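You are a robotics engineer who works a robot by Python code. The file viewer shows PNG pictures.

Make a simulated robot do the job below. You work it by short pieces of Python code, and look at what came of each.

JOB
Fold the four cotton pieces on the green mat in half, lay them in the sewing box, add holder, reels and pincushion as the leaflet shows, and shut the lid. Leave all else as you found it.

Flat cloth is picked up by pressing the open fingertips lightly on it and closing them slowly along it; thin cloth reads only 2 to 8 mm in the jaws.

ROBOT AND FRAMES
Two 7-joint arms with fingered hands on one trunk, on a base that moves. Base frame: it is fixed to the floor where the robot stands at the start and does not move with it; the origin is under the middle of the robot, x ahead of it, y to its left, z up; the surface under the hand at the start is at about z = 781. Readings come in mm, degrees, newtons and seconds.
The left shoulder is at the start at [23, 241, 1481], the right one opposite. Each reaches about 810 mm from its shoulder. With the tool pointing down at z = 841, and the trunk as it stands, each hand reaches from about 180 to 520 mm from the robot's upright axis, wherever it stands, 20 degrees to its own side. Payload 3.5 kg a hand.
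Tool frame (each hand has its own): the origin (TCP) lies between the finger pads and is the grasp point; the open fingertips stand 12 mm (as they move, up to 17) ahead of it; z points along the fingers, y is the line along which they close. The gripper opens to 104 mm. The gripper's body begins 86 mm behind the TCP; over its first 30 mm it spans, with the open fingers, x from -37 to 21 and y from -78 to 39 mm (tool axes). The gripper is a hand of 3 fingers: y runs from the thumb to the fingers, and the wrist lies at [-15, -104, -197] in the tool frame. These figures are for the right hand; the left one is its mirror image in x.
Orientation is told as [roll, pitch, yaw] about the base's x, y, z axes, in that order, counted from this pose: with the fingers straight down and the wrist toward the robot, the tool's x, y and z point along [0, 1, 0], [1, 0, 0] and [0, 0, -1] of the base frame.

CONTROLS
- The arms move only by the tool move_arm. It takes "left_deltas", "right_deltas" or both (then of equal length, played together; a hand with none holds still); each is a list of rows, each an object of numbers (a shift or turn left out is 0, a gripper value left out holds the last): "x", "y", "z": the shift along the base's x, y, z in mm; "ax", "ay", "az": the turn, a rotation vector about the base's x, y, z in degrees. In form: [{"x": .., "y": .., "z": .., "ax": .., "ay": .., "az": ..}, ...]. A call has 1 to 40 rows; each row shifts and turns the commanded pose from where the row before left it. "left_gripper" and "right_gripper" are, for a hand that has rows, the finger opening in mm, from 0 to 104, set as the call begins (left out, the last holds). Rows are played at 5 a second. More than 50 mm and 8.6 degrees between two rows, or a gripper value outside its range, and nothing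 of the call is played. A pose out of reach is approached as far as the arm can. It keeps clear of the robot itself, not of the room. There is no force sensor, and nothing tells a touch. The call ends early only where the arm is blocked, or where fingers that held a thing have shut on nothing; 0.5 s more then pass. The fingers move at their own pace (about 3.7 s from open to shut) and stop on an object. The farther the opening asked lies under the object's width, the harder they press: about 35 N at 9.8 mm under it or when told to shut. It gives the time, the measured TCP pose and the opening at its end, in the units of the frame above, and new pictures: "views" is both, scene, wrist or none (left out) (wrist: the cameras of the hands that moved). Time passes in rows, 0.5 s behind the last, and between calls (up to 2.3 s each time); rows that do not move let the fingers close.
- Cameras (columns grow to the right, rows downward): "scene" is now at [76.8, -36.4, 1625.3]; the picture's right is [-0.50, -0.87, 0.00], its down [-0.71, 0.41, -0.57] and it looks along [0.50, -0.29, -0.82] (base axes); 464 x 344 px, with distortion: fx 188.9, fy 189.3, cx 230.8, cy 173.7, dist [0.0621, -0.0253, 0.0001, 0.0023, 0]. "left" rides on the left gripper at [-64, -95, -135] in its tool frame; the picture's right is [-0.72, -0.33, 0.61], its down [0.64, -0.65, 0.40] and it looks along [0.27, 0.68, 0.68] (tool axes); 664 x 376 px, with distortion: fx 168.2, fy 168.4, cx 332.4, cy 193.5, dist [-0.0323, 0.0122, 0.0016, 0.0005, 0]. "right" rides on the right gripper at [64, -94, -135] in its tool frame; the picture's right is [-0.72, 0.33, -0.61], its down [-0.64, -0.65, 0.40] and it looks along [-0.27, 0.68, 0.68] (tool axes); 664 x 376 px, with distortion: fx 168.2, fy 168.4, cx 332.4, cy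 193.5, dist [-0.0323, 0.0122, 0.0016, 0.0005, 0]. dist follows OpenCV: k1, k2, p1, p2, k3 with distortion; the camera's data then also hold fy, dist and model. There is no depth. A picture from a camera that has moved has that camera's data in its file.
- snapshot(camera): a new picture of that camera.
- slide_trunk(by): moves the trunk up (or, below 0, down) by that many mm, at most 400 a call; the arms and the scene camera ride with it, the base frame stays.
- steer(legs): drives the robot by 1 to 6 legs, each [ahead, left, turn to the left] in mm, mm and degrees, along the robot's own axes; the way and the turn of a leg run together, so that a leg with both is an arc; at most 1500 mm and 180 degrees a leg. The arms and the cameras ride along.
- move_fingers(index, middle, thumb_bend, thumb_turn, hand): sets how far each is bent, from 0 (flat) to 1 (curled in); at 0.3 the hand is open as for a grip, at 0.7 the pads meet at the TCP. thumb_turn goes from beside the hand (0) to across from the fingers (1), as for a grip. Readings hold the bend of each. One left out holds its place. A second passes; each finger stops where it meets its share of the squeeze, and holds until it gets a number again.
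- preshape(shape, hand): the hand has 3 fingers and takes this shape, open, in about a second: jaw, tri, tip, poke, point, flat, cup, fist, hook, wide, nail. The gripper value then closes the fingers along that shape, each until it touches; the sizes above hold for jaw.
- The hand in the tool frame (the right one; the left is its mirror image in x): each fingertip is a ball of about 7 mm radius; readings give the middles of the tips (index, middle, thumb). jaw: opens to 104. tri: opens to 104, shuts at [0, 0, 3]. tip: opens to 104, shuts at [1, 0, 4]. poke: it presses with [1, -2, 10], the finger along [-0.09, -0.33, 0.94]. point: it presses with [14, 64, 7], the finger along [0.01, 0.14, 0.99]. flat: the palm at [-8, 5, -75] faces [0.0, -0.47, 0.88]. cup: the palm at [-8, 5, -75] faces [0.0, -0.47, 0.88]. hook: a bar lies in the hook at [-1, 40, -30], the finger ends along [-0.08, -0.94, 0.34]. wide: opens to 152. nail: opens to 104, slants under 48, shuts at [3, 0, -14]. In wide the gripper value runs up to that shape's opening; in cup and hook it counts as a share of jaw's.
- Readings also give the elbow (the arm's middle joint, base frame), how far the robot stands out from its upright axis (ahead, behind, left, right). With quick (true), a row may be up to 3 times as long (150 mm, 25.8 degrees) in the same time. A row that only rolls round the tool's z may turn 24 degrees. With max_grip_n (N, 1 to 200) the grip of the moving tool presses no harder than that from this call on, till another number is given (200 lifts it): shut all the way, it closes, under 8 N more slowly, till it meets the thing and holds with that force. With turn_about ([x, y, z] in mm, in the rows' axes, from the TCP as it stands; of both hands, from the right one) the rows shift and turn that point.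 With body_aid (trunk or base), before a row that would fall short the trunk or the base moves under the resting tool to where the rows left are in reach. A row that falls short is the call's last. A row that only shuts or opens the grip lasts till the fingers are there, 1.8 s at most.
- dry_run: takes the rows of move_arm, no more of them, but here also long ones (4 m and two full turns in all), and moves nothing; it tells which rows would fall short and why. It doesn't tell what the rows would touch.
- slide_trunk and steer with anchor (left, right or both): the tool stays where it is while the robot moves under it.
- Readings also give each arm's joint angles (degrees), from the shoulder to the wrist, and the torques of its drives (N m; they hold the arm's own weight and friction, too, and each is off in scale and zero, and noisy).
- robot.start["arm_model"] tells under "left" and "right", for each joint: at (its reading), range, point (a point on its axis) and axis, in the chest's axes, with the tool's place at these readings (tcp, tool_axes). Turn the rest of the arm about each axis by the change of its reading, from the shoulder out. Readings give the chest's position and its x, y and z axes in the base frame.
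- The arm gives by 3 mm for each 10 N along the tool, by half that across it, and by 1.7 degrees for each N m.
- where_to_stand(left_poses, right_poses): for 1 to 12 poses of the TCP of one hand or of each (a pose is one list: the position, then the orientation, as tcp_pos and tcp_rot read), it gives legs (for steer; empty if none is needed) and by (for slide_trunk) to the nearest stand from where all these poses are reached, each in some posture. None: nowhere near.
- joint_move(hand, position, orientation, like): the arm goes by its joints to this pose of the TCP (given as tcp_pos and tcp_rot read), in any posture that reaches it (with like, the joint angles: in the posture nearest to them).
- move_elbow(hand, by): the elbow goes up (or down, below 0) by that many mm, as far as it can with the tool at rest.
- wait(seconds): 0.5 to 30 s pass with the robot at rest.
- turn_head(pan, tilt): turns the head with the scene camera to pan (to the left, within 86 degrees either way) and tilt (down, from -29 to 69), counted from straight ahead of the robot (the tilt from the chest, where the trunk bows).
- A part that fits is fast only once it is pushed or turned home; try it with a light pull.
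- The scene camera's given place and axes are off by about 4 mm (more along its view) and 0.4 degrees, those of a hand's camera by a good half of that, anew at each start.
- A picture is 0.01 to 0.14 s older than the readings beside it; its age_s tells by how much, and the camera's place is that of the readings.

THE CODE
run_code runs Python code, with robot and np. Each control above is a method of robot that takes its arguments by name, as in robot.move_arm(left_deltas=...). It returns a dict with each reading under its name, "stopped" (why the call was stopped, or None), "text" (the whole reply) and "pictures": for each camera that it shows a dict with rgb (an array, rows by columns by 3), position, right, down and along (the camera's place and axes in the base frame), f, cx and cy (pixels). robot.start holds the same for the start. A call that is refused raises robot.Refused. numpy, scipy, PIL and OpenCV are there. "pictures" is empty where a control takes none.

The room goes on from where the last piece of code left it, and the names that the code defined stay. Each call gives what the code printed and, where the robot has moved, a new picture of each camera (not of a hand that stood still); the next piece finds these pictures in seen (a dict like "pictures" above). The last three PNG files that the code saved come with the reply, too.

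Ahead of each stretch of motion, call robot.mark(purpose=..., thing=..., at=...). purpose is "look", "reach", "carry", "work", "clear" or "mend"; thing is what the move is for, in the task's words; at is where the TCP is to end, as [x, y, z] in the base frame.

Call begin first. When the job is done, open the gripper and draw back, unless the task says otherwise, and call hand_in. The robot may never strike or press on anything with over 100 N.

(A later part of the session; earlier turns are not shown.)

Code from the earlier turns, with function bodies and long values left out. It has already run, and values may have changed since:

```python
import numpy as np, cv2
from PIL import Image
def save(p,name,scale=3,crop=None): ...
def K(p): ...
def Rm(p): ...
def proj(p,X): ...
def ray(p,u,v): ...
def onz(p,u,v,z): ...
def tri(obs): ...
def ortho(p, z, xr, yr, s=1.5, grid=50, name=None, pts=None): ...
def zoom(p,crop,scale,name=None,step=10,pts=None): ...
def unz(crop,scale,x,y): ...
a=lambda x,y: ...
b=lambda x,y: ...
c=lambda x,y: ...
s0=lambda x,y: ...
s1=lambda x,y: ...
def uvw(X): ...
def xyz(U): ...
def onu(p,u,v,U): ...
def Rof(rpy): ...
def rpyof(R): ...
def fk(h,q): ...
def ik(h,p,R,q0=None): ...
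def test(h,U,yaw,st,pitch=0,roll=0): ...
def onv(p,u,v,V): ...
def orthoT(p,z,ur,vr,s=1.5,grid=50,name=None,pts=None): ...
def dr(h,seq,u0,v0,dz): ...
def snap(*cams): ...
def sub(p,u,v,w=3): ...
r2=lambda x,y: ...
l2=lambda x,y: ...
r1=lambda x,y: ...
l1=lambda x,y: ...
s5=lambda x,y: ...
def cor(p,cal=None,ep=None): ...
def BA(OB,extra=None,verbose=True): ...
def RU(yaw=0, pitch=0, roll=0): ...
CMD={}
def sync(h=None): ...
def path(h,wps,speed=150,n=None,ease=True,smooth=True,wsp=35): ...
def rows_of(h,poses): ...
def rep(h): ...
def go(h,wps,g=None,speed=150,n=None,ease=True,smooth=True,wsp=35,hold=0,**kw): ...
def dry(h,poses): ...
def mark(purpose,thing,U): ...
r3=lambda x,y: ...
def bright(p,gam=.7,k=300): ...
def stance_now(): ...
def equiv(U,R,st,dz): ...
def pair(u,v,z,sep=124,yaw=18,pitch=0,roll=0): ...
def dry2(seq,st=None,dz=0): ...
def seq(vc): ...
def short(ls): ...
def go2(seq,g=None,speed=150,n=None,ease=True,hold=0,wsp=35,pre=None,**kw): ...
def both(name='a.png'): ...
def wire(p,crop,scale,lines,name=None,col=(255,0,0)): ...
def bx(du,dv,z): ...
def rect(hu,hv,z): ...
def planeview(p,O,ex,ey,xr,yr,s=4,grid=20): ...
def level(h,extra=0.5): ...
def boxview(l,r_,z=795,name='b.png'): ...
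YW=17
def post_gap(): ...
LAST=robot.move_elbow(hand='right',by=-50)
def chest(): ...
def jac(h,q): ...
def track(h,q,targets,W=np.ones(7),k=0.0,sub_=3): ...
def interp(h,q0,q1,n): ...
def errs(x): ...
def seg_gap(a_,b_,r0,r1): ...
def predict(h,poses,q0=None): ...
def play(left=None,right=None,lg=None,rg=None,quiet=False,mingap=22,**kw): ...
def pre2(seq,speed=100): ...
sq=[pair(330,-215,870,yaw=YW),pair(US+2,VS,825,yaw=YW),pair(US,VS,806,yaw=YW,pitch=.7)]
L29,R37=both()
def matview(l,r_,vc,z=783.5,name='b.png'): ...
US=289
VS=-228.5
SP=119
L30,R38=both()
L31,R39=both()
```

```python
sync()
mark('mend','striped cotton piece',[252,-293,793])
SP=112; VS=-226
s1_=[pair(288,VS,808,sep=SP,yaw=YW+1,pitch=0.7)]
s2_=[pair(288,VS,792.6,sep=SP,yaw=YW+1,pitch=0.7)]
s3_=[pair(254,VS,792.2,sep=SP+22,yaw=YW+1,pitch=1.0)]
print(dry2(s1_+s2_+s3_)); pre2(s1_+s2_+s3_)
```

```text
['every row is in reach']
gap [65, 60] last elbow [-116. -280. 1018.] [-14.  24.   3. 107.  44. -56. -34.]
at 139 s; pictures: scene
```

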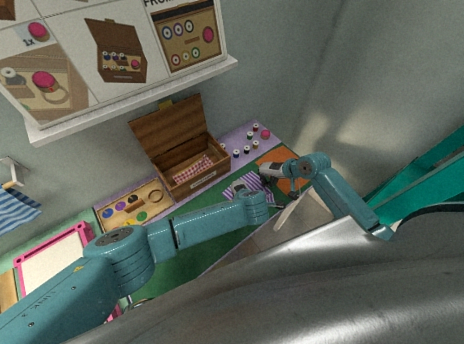

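```python
go2(s1_,n=3,g=28,hold=2,quiet=True)
go2(s2_,n=4)
go2(s3_,n=13,ease=False,g=100,hold=1)
if LAST['stopped']: sync()
L32,R40=both(); matview(L32,R40,-225)
```

```text
t=141.0 left: U=[ 287.6 -170.4  794.2] err=[-0.4 -0.4  1.6] rot_err=[-0.1  0.   0.1] w=28.9 elbowU=[ 236.  137. 1082.] tips=[[-6.1, 21.0, 4.2], [10.7, 20.8, 3.6], [0.1, -21.9, 3.0]] tq=[7.44, -5.1, 3.34, 2.26, -0.28, -0.18, -0.05] q=[47.5, -17.4, -102.4, 62.5, 9.2, -76.0, 96.8] stop=None
t=141.0 right: U=[ 288.3 -281.9  794.6] err=[0.3 0.1 2. ] rot_err=[ 0.1 -0.1 -0. ] w=28.9 elbowU=[ -84. -277. 1009.] tips=[[6.0, 20.6, 3.9], [-10.9, 21.1, 3.9], [1.2, -22.3, 3.0]] tq=[3.28, 3.29, 2.12, 3.83, 0.03, 0.25, 0.04] q=[-6.9, 21.9, 0.1, 103.5, 40.3, -58.3, -31.9] stop=None
post gap 52
t=144.3 left: U=[ 254.6 -158.9  792.8] err=[0.6 0.1 0.6] rot_err=[-0.1 -0.   0.2] w=96.1 elbowU=[ 229.  145. 1070.] tips=[[-5.9, 56.6, 3.0], [10.9, 57.6, 4.7], [-0.2, -57.8, 1.7]] tq=[6.72, -6.19, 3.69, 3.39, -0.25, 0.01, 0.0] q=[44.7, -16.1, -104.1, 68.7, 6.1, -81.4, 99.5] stop=None
t=144.3 right: U=[ 253.3 -293.3  793. ] err=[-0.7 -0.3  0.8] rot_err=[0.1 0.1 0.1] w=96.9 elbowU=[-117. -283. 1019.] tips=[[5.9, 57.2, 3.4], [-10.4, 57.3, 4.0], [1.1, -58.3, 1.5]] tq=[2.81, 4.33, 2.9, 4.36, 0.25, 0.36, 0.06] q=[-13.7, 24.6, 3.3, 106.9, 44.3, -56.1, -33.9] stop=None
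at 144 s; pictures: scene, right, left, a.png, b.png
```

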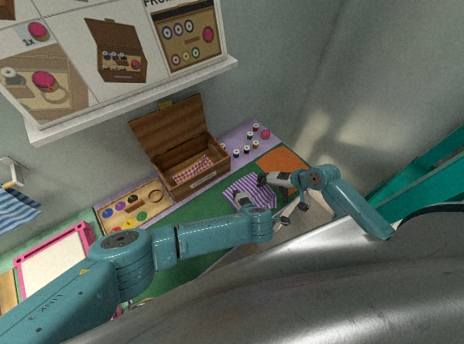

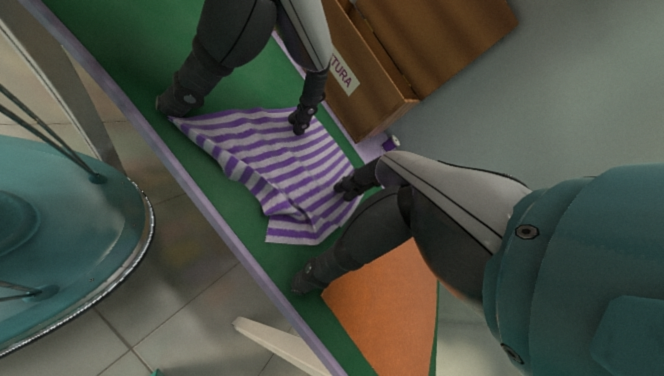

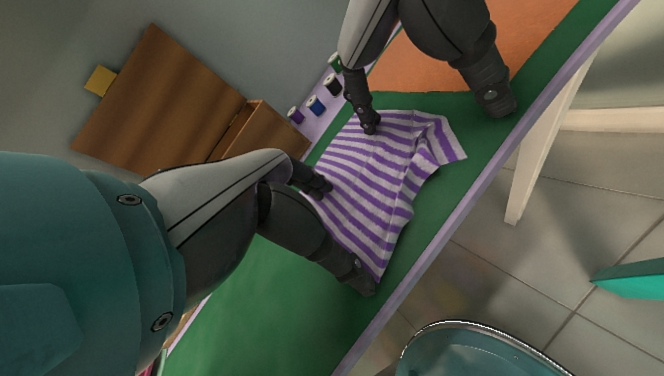

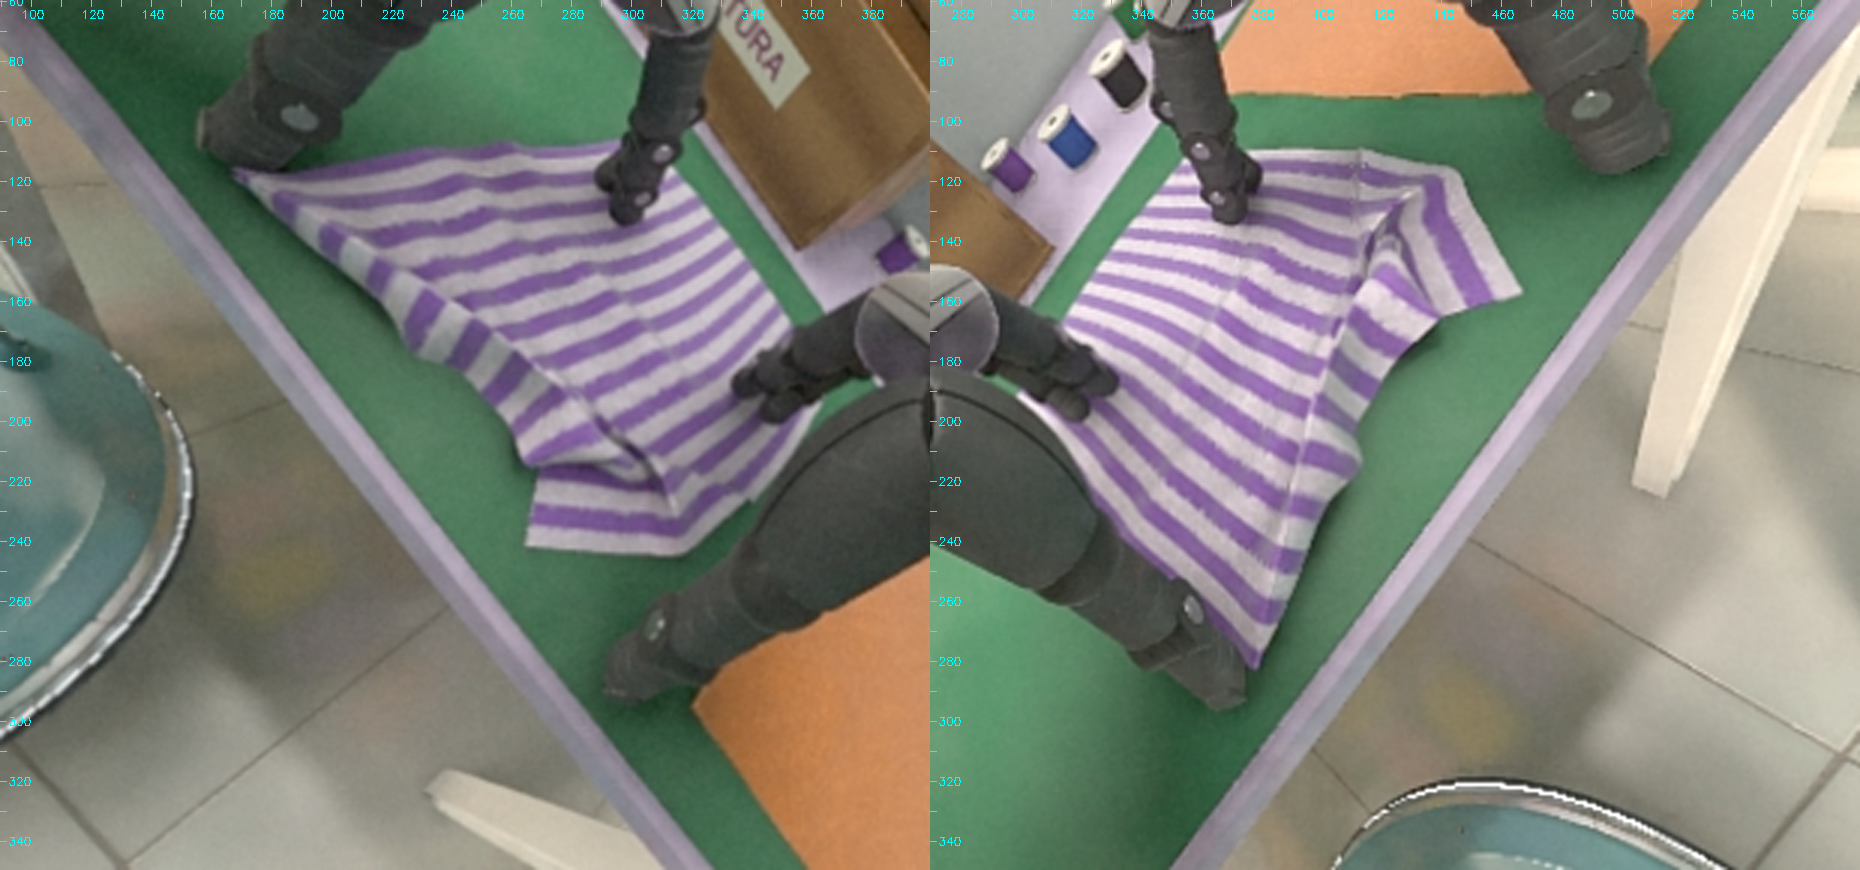

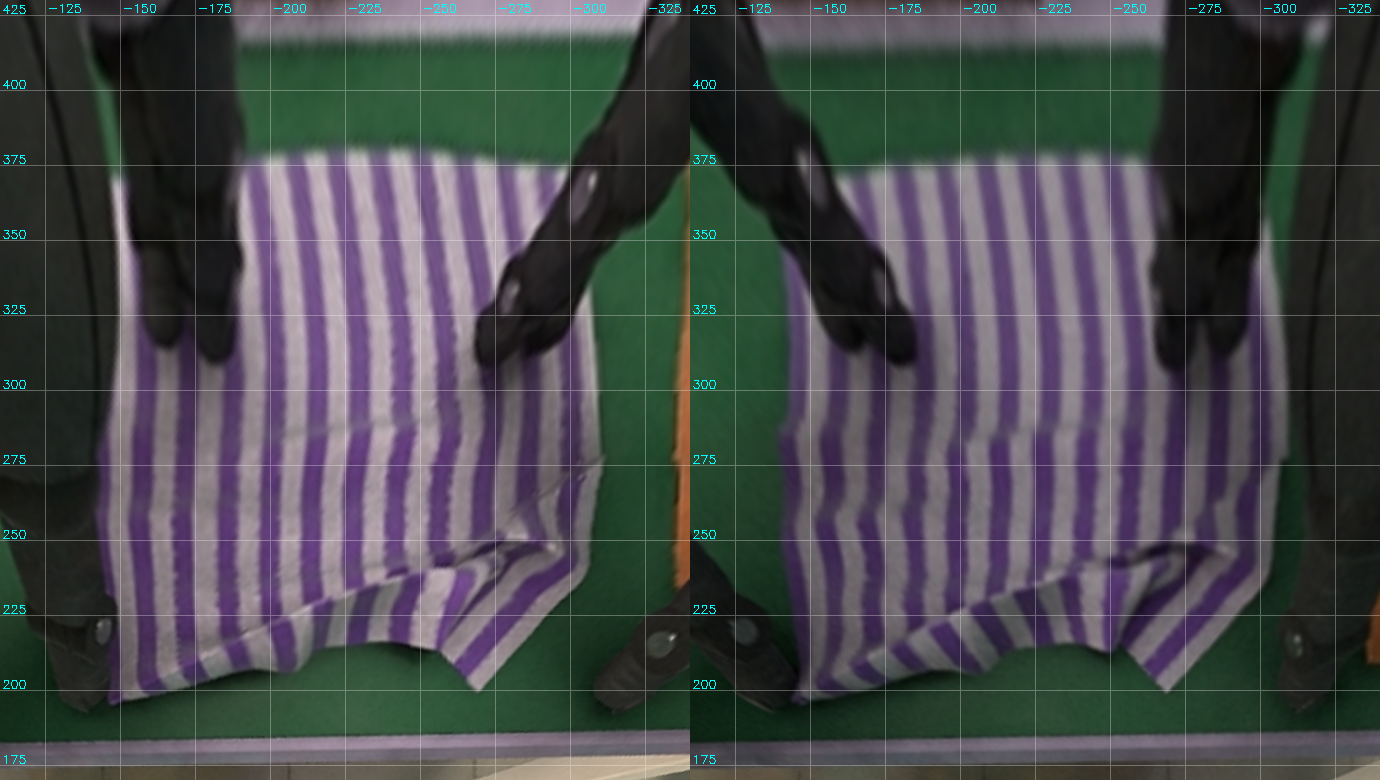

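```python
zoom(bright(R40),(150,90,350,260),7,'a.png'); zoom(bright(L32),(340,90,500,300),6,'b.png')
S18=snap('scene'); zoom(bright(S18),(210,160,300,235),12,'c.png')
```

```text
at 144 s; pictures: a.png, b.png, c.png
```

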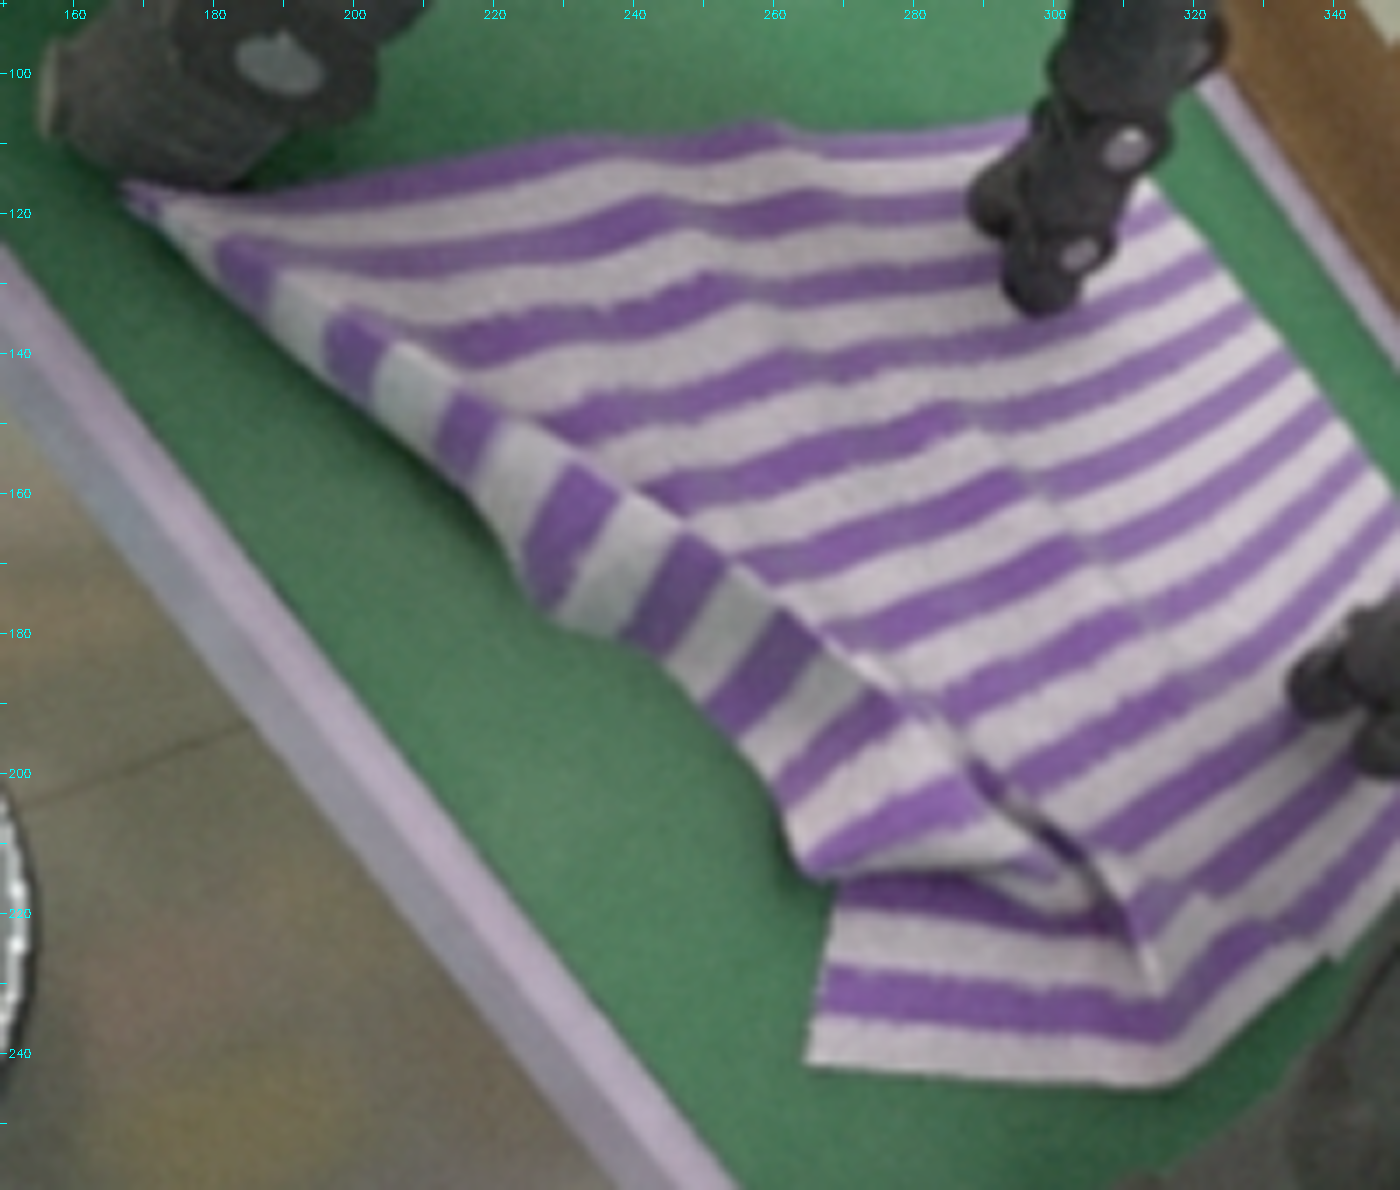

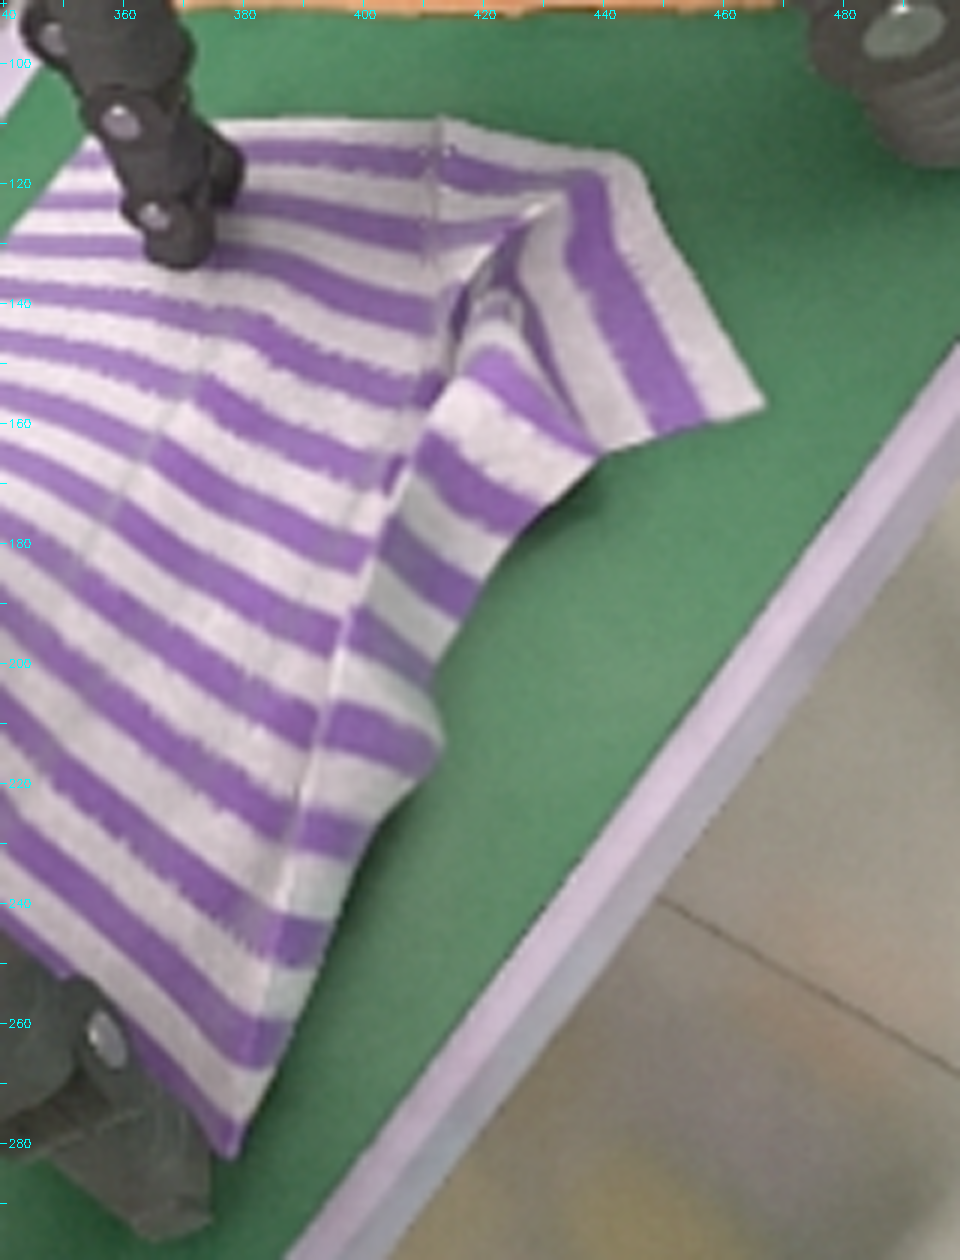

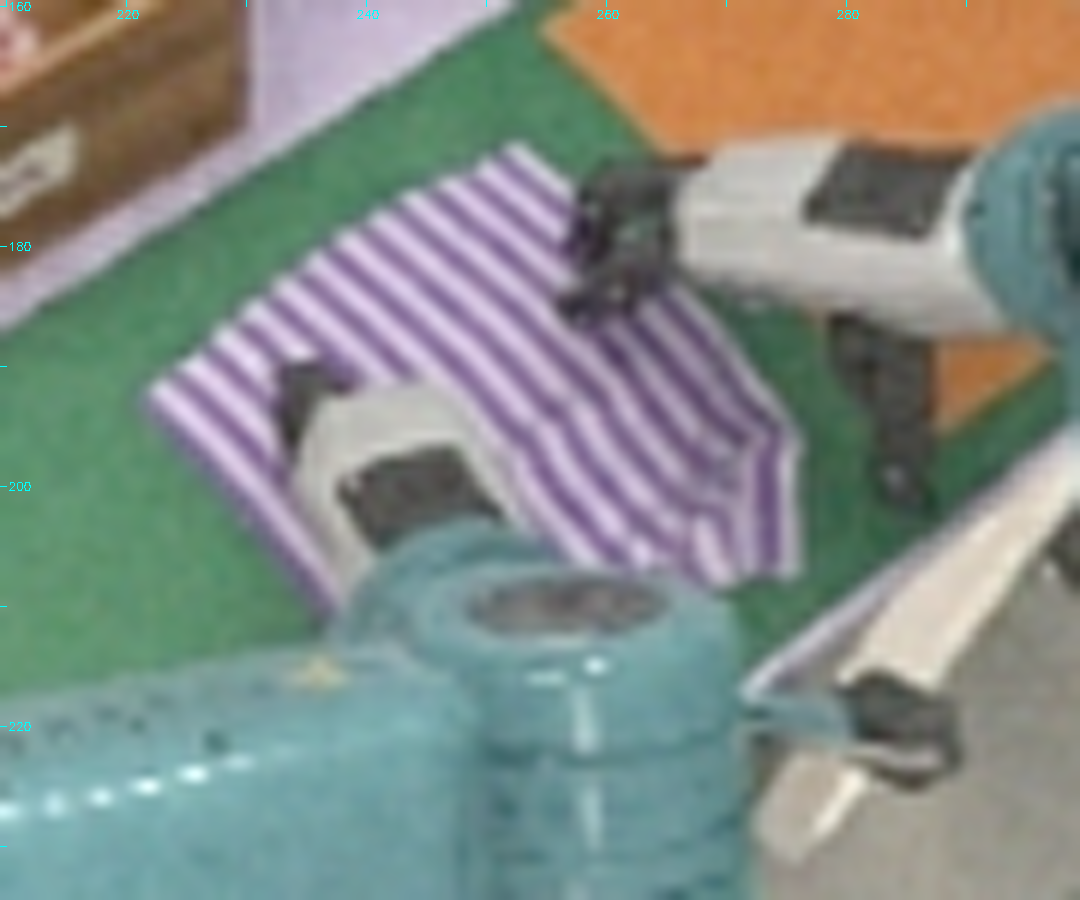

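```python
l,r_=both()
s=snap('scene')
matview(l,r_,-226)
zoom(s,(100,60,400,320),3.5,'c.png')
print(LAST['left_tcp_pos'],LAST['right_tcp_pos'],uvw(LAST['left_tcp_pos']),uvw(LAST['right_tcp_pos']))
print({k:v for k,v in LAST.items() if k not in('pictures','text')})
```

```text
[289.6, -78.5, 792.8] [327.3, -207.6, 793.0] [ 254.55073043 -158.85318895  792.8       ] [ 253.3276705  -293.33963483  793.        ]
{'stopped': None, 'time': 144.3, 'left_tcp_pos': [289.6, -78.5, 792.8], 'left_tcp_rot': [0.2, -1.0, -1.0], 'left_width': 96.1, 'left_shape': 'jaw', 'left_bend': [0.32, 0.32, 0.11, 0.98], 'left_fingertips': [[-5.9, 56.6, 3.0], [10.9, 57.6, 4.7], [-0.2, -57.8, 1.7]], 'left_joint angles': [44.7, -16.1, -104.1, 68.7, 6.1, -81.4, 99.5], 'left_joint torques': [6.72, -6.19, 3.69, 3.39, -0.25, 0.01, 0.0], 'left_elbow': [177.0, 205.0, 1070.0], 'right_tcp_pos': [327.3, -207.6, 793.0], 'right_tcp_rot': [-0.2, -0.9, 34.9], 'right_width': 96.9, 'right_shape': 'jaw', 'right_bend': [0.31, 0.32, 0.34, 0.97], 'right_fingertips': [[5.9, 57.2, 3.4], [-10.4, 57.3, 4.0], [1.1, -58.3, 1.5]], 'right_joint angles': [-13.7, 24.6, 3.3, 106.9, 44.3, -56.1, -33.9], 'right_joint torques': [2.81, 4.33, 2.9, 4.36, 0.25, 0.36, 0.06], 'right_elbow': [-30.0, -305.0, 1019.0], "left joints allow a turn about the tool's z of": [80.0, 0.0], "right joints allow a turn about the tool's z of": [40.0, -220.0], 'trunk travel left (down, up)': [-385.0, 370.0], 'robot x, y, heading': [-38.7, 66.1, 3.0], 'stands out': [430.0, 240.0, 310.0, 430.0], 'chest position': [-14.2, 64.4, 1290.1], 'chest axes': [[0.996, 0.0551, -0.07], [-0.0553, 0.9985, -0.0001], [0.0699, 0.0039, 0.9975]], 'head pan, tilt': [-21.9, 57.9]}
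at 144 s; pictures: a.png, b.png, c.png
```

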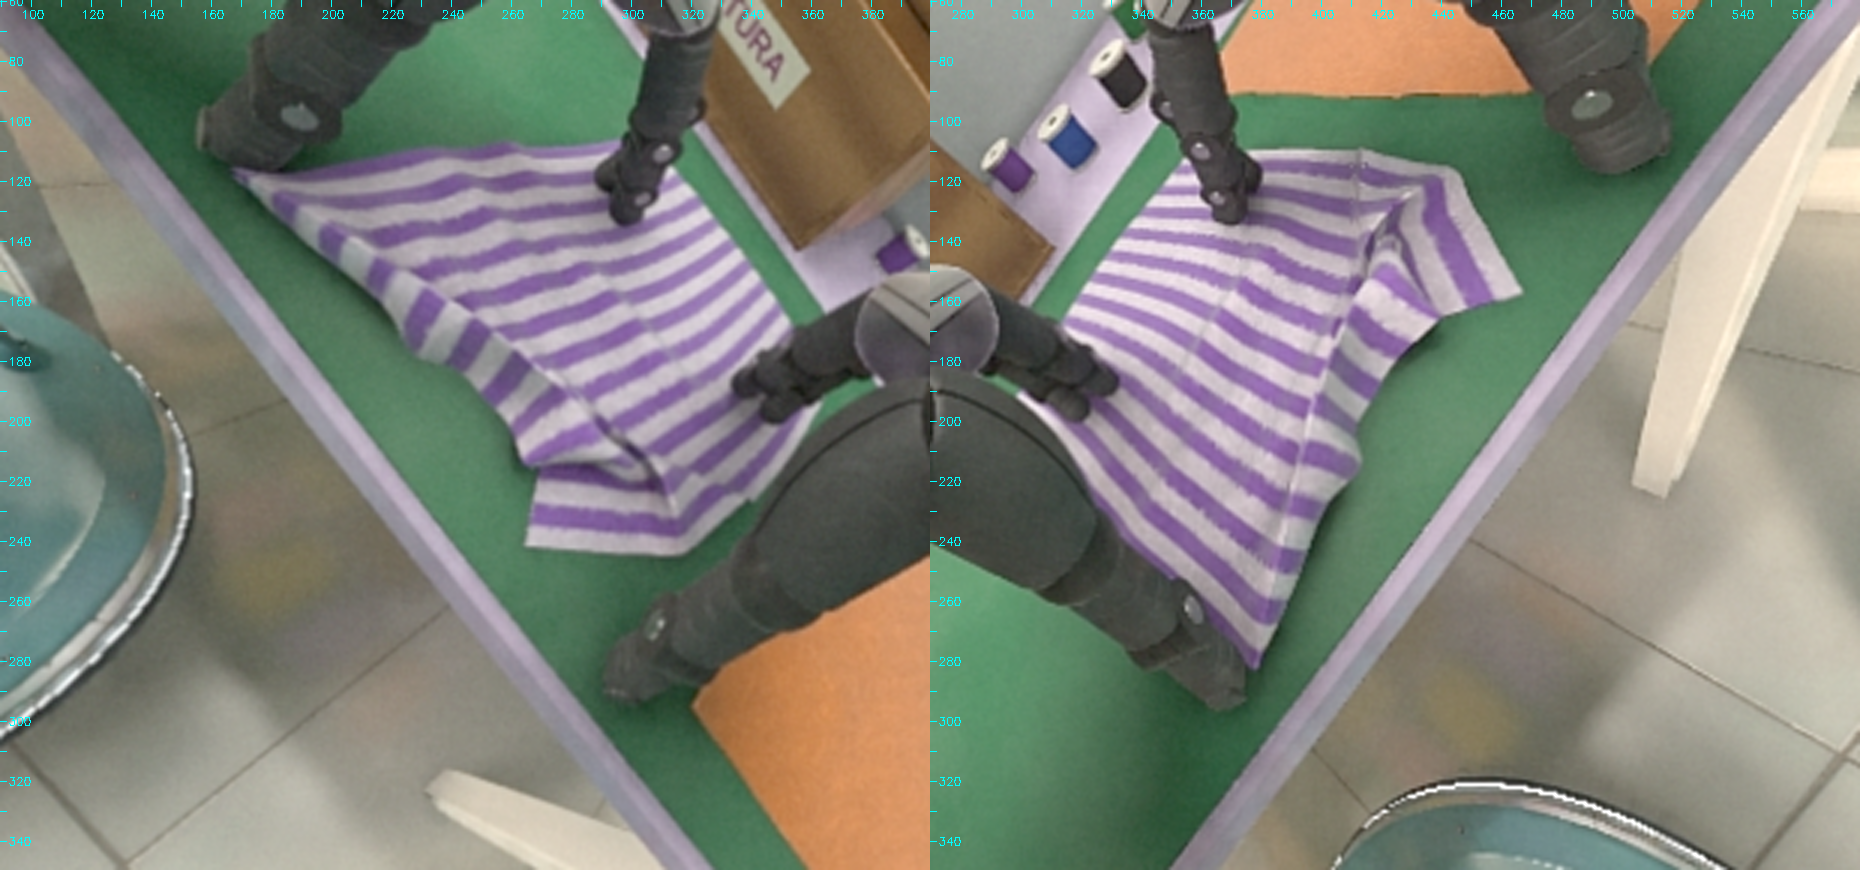

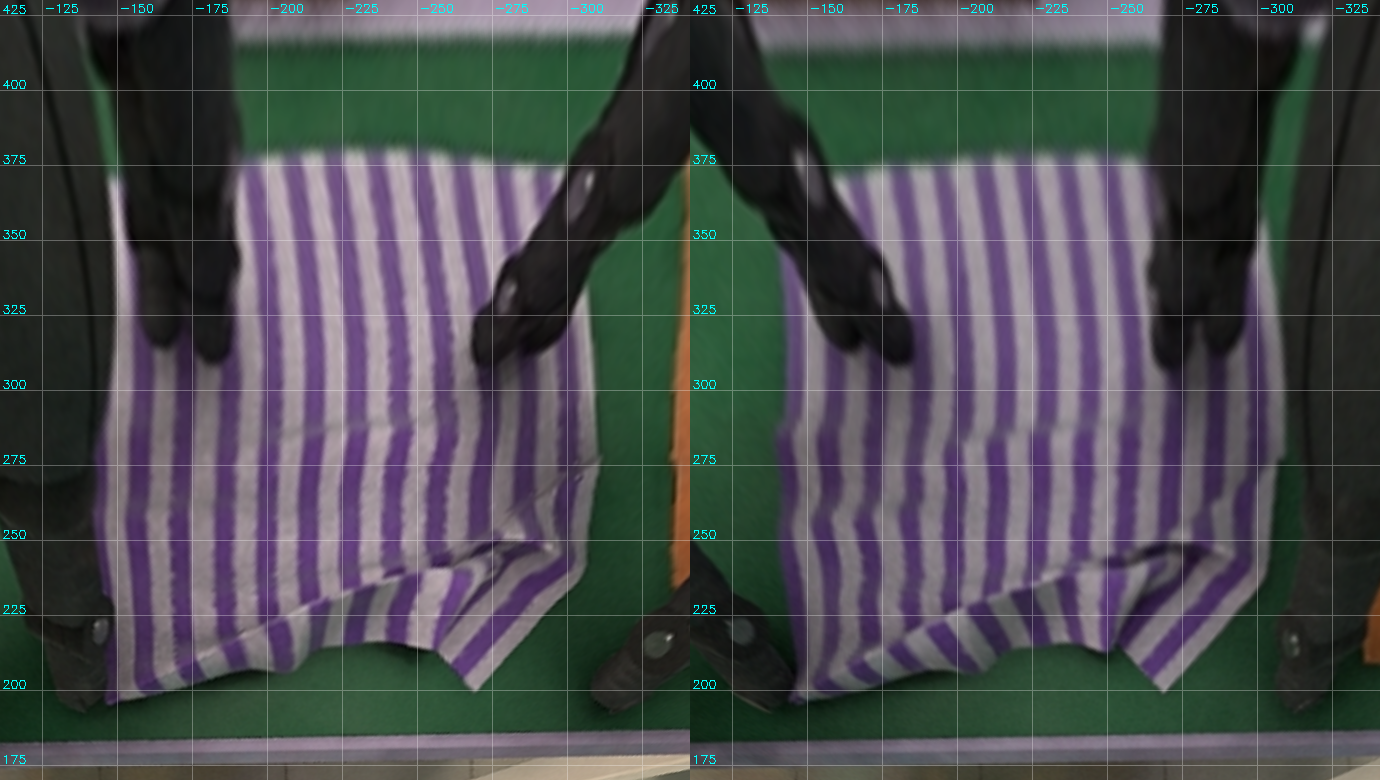

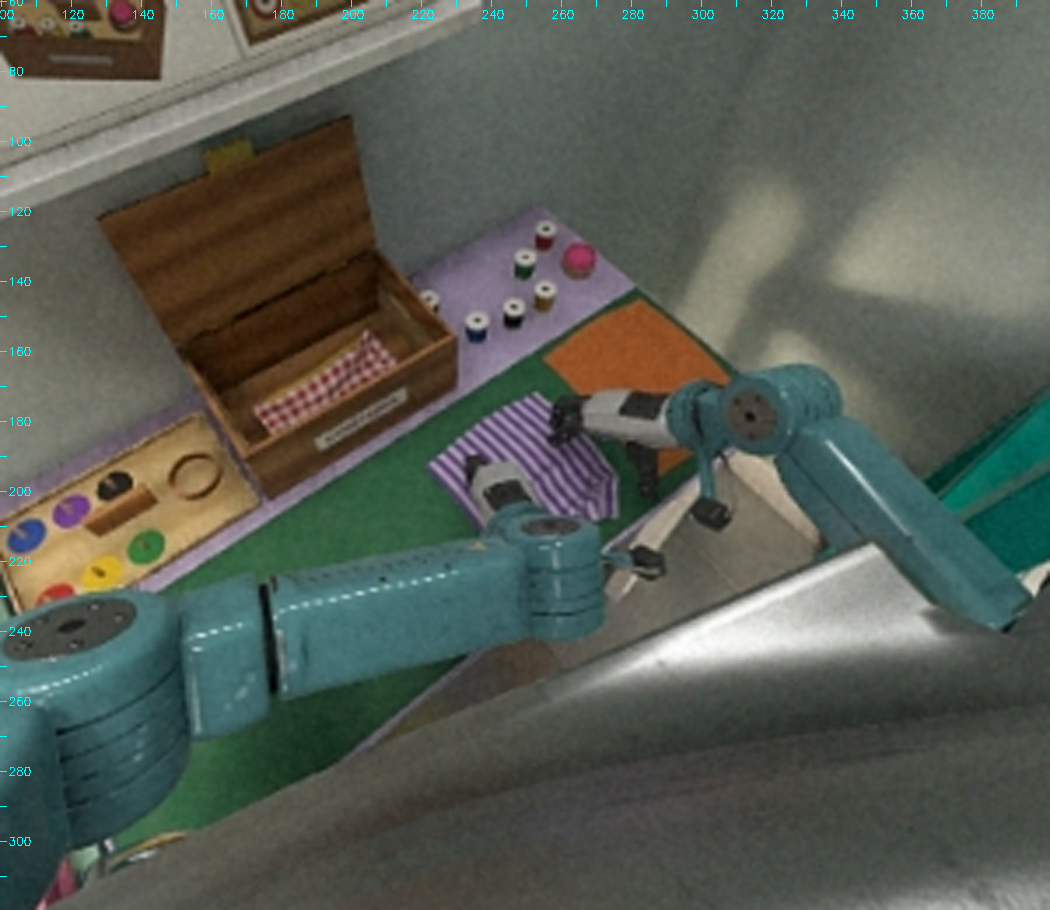

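```python
zoom(bright(r_),(155,100,345,260),8,'a.png'); zoom(bright(l),(340,100,480,295),7,'b.png');
```

```text
at 144 s; pictures: a.png, b.png
```

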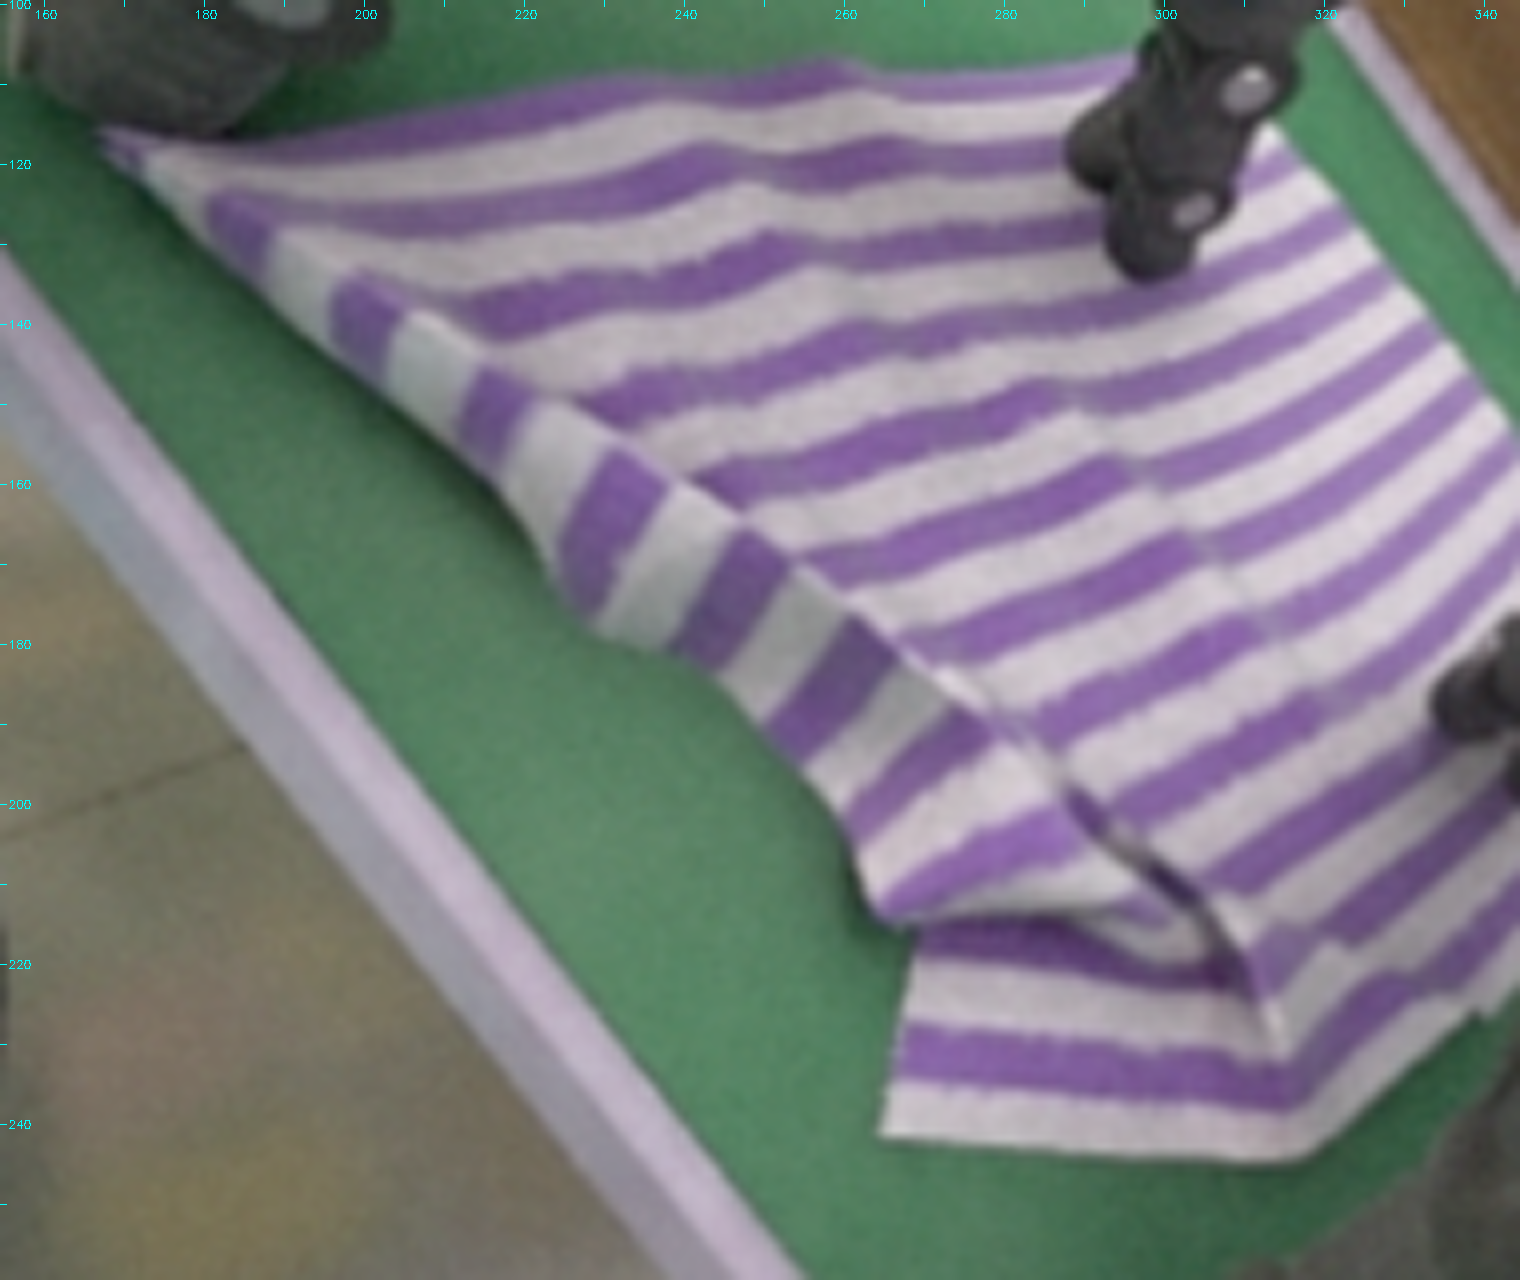

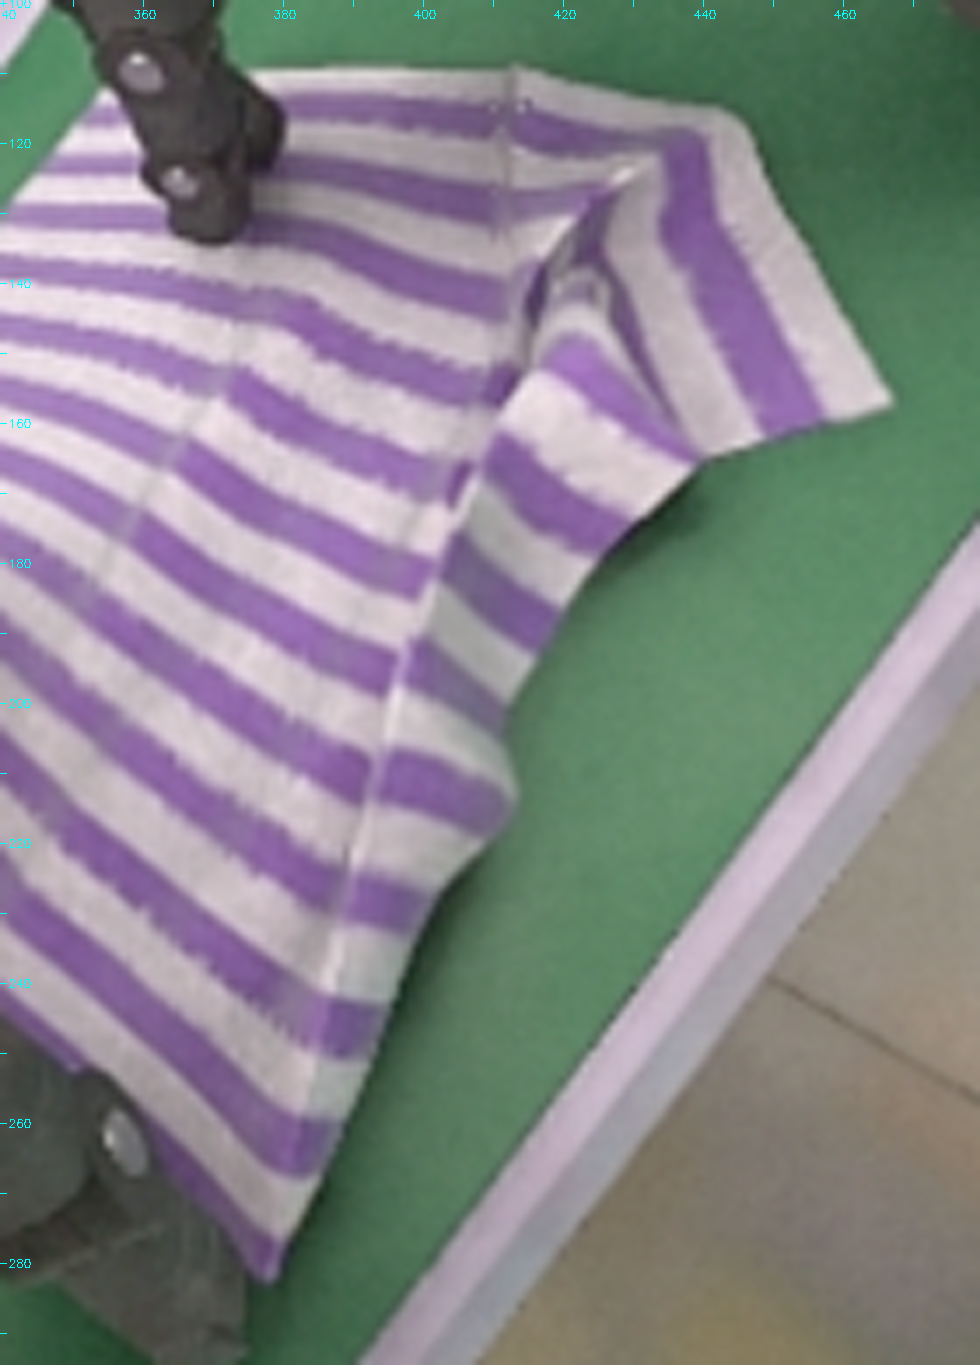

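```python
sync()
mark('reach','striped cotton piece',[276,-226,793.4])
L0=uvw(CMD['left'][0]); R0=uvw(CMD['right'][0])
q=go2([((L0+[0,0,16],None),(R0+[0,0,16],None))],n=2,ease=False)
q=go2([pair(276,-226.5,808,sep=123,yaw=18,pitch=0.6)],g=52,n=7)
print(uvw(LAST['left_tcp_pos']),uvw(LAST['right_tcp_pos']),LAST['left_width'],LAST['right_width'])
print(level('left'),level('right'))
l,r_=both(); matview(l,r_,-226)
```

```text
post gap 49
t=145.2 left: U=[ 254.7 -159.1  808.7] err=[ 0.1 -0.2 -0.1] rot_err=[0.1 0.2 0. ] w=96.5 elbowU=[ 230.  150. 1069.] tips=[[-5.9, 56.6, 3.0], [10.9, 57.6, 4.7], [-0.3, -56.7, 3.5]] tq=[7.27, -6.59, 3.69, 3.06, -0.64, 0.02, 0.07] q=[44.2, -15.0, -100.9, 72.3, 4.8, -84.2, 96.8] stop=None
t=145.2 right: U=[ 253.6 -293.4  808.8] err=[ 0.3 -0.1 -0.2] rot_err=[-0.   0.1 -0.1] w=96.7 elbowU=[-118. -286. 1021.] tips=[[5.9, 57.2, 3.4], [-10.4, 57.3, 4.0], [1.1, -58.3, 1.5]] tq=[2.67, 4.49, 3.04, 4.46, 0.37, 0.43, 0.03] q=[-14.0, 25.3, 4.0, 110.0, 44.0, -58.4, -31.8] stop=None
post gap 50
t=147.0 left: U=[ 276.  -164.7  808.1] err=[-0.   0.3  0.1] rot_err=[-0.1 -0.2 -0.3] w=51.7 elbowU=[ 228.  150. 1067.] tips=[[-5.2, 33.1, 4.1], [10.8, 33.1, 4.3], [0.6, -34.1, 2.4]] tq=[7.49, -6.42, 3.63, 3.82, -0.67, 0.05, 0.05] q=[43.1, -14.9, -96.4, 68.9, 2.8, -81.0, 92.0] stop=None
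t=147.0 right: U=[ 276.7 -288.   808. ] err=[0.7 0.  0. ] rot_err=[ 0.2 -0.2  0. ] w=52.3 elbowU=[ -96. -284. 1015.] tips=[[5.5, 31.5, 3.6], [-11.7, 33.0, 3.3], [0.4, -36.0, 2.7]] tq=[3.78, 3.61, 2.78, 4.51, 0.25, 0.47, 0.06] q=[-9.3, 24.1, 1.5, 107.2, 41.9, -59.4, -30.7] stop=None
[ 275.97664235 -164.69530315  808.1       ] [ 276.67939443 -287.95939418  808.        ] 51.7 52.3
(np.float64(2.1195384909234516), np.float64(793.8611710592724)) (np.float64(1.2555049507628135), np.float64(793.6887938970734))
at 147 s; pictures: scene, right, left, a.png, b.png
```

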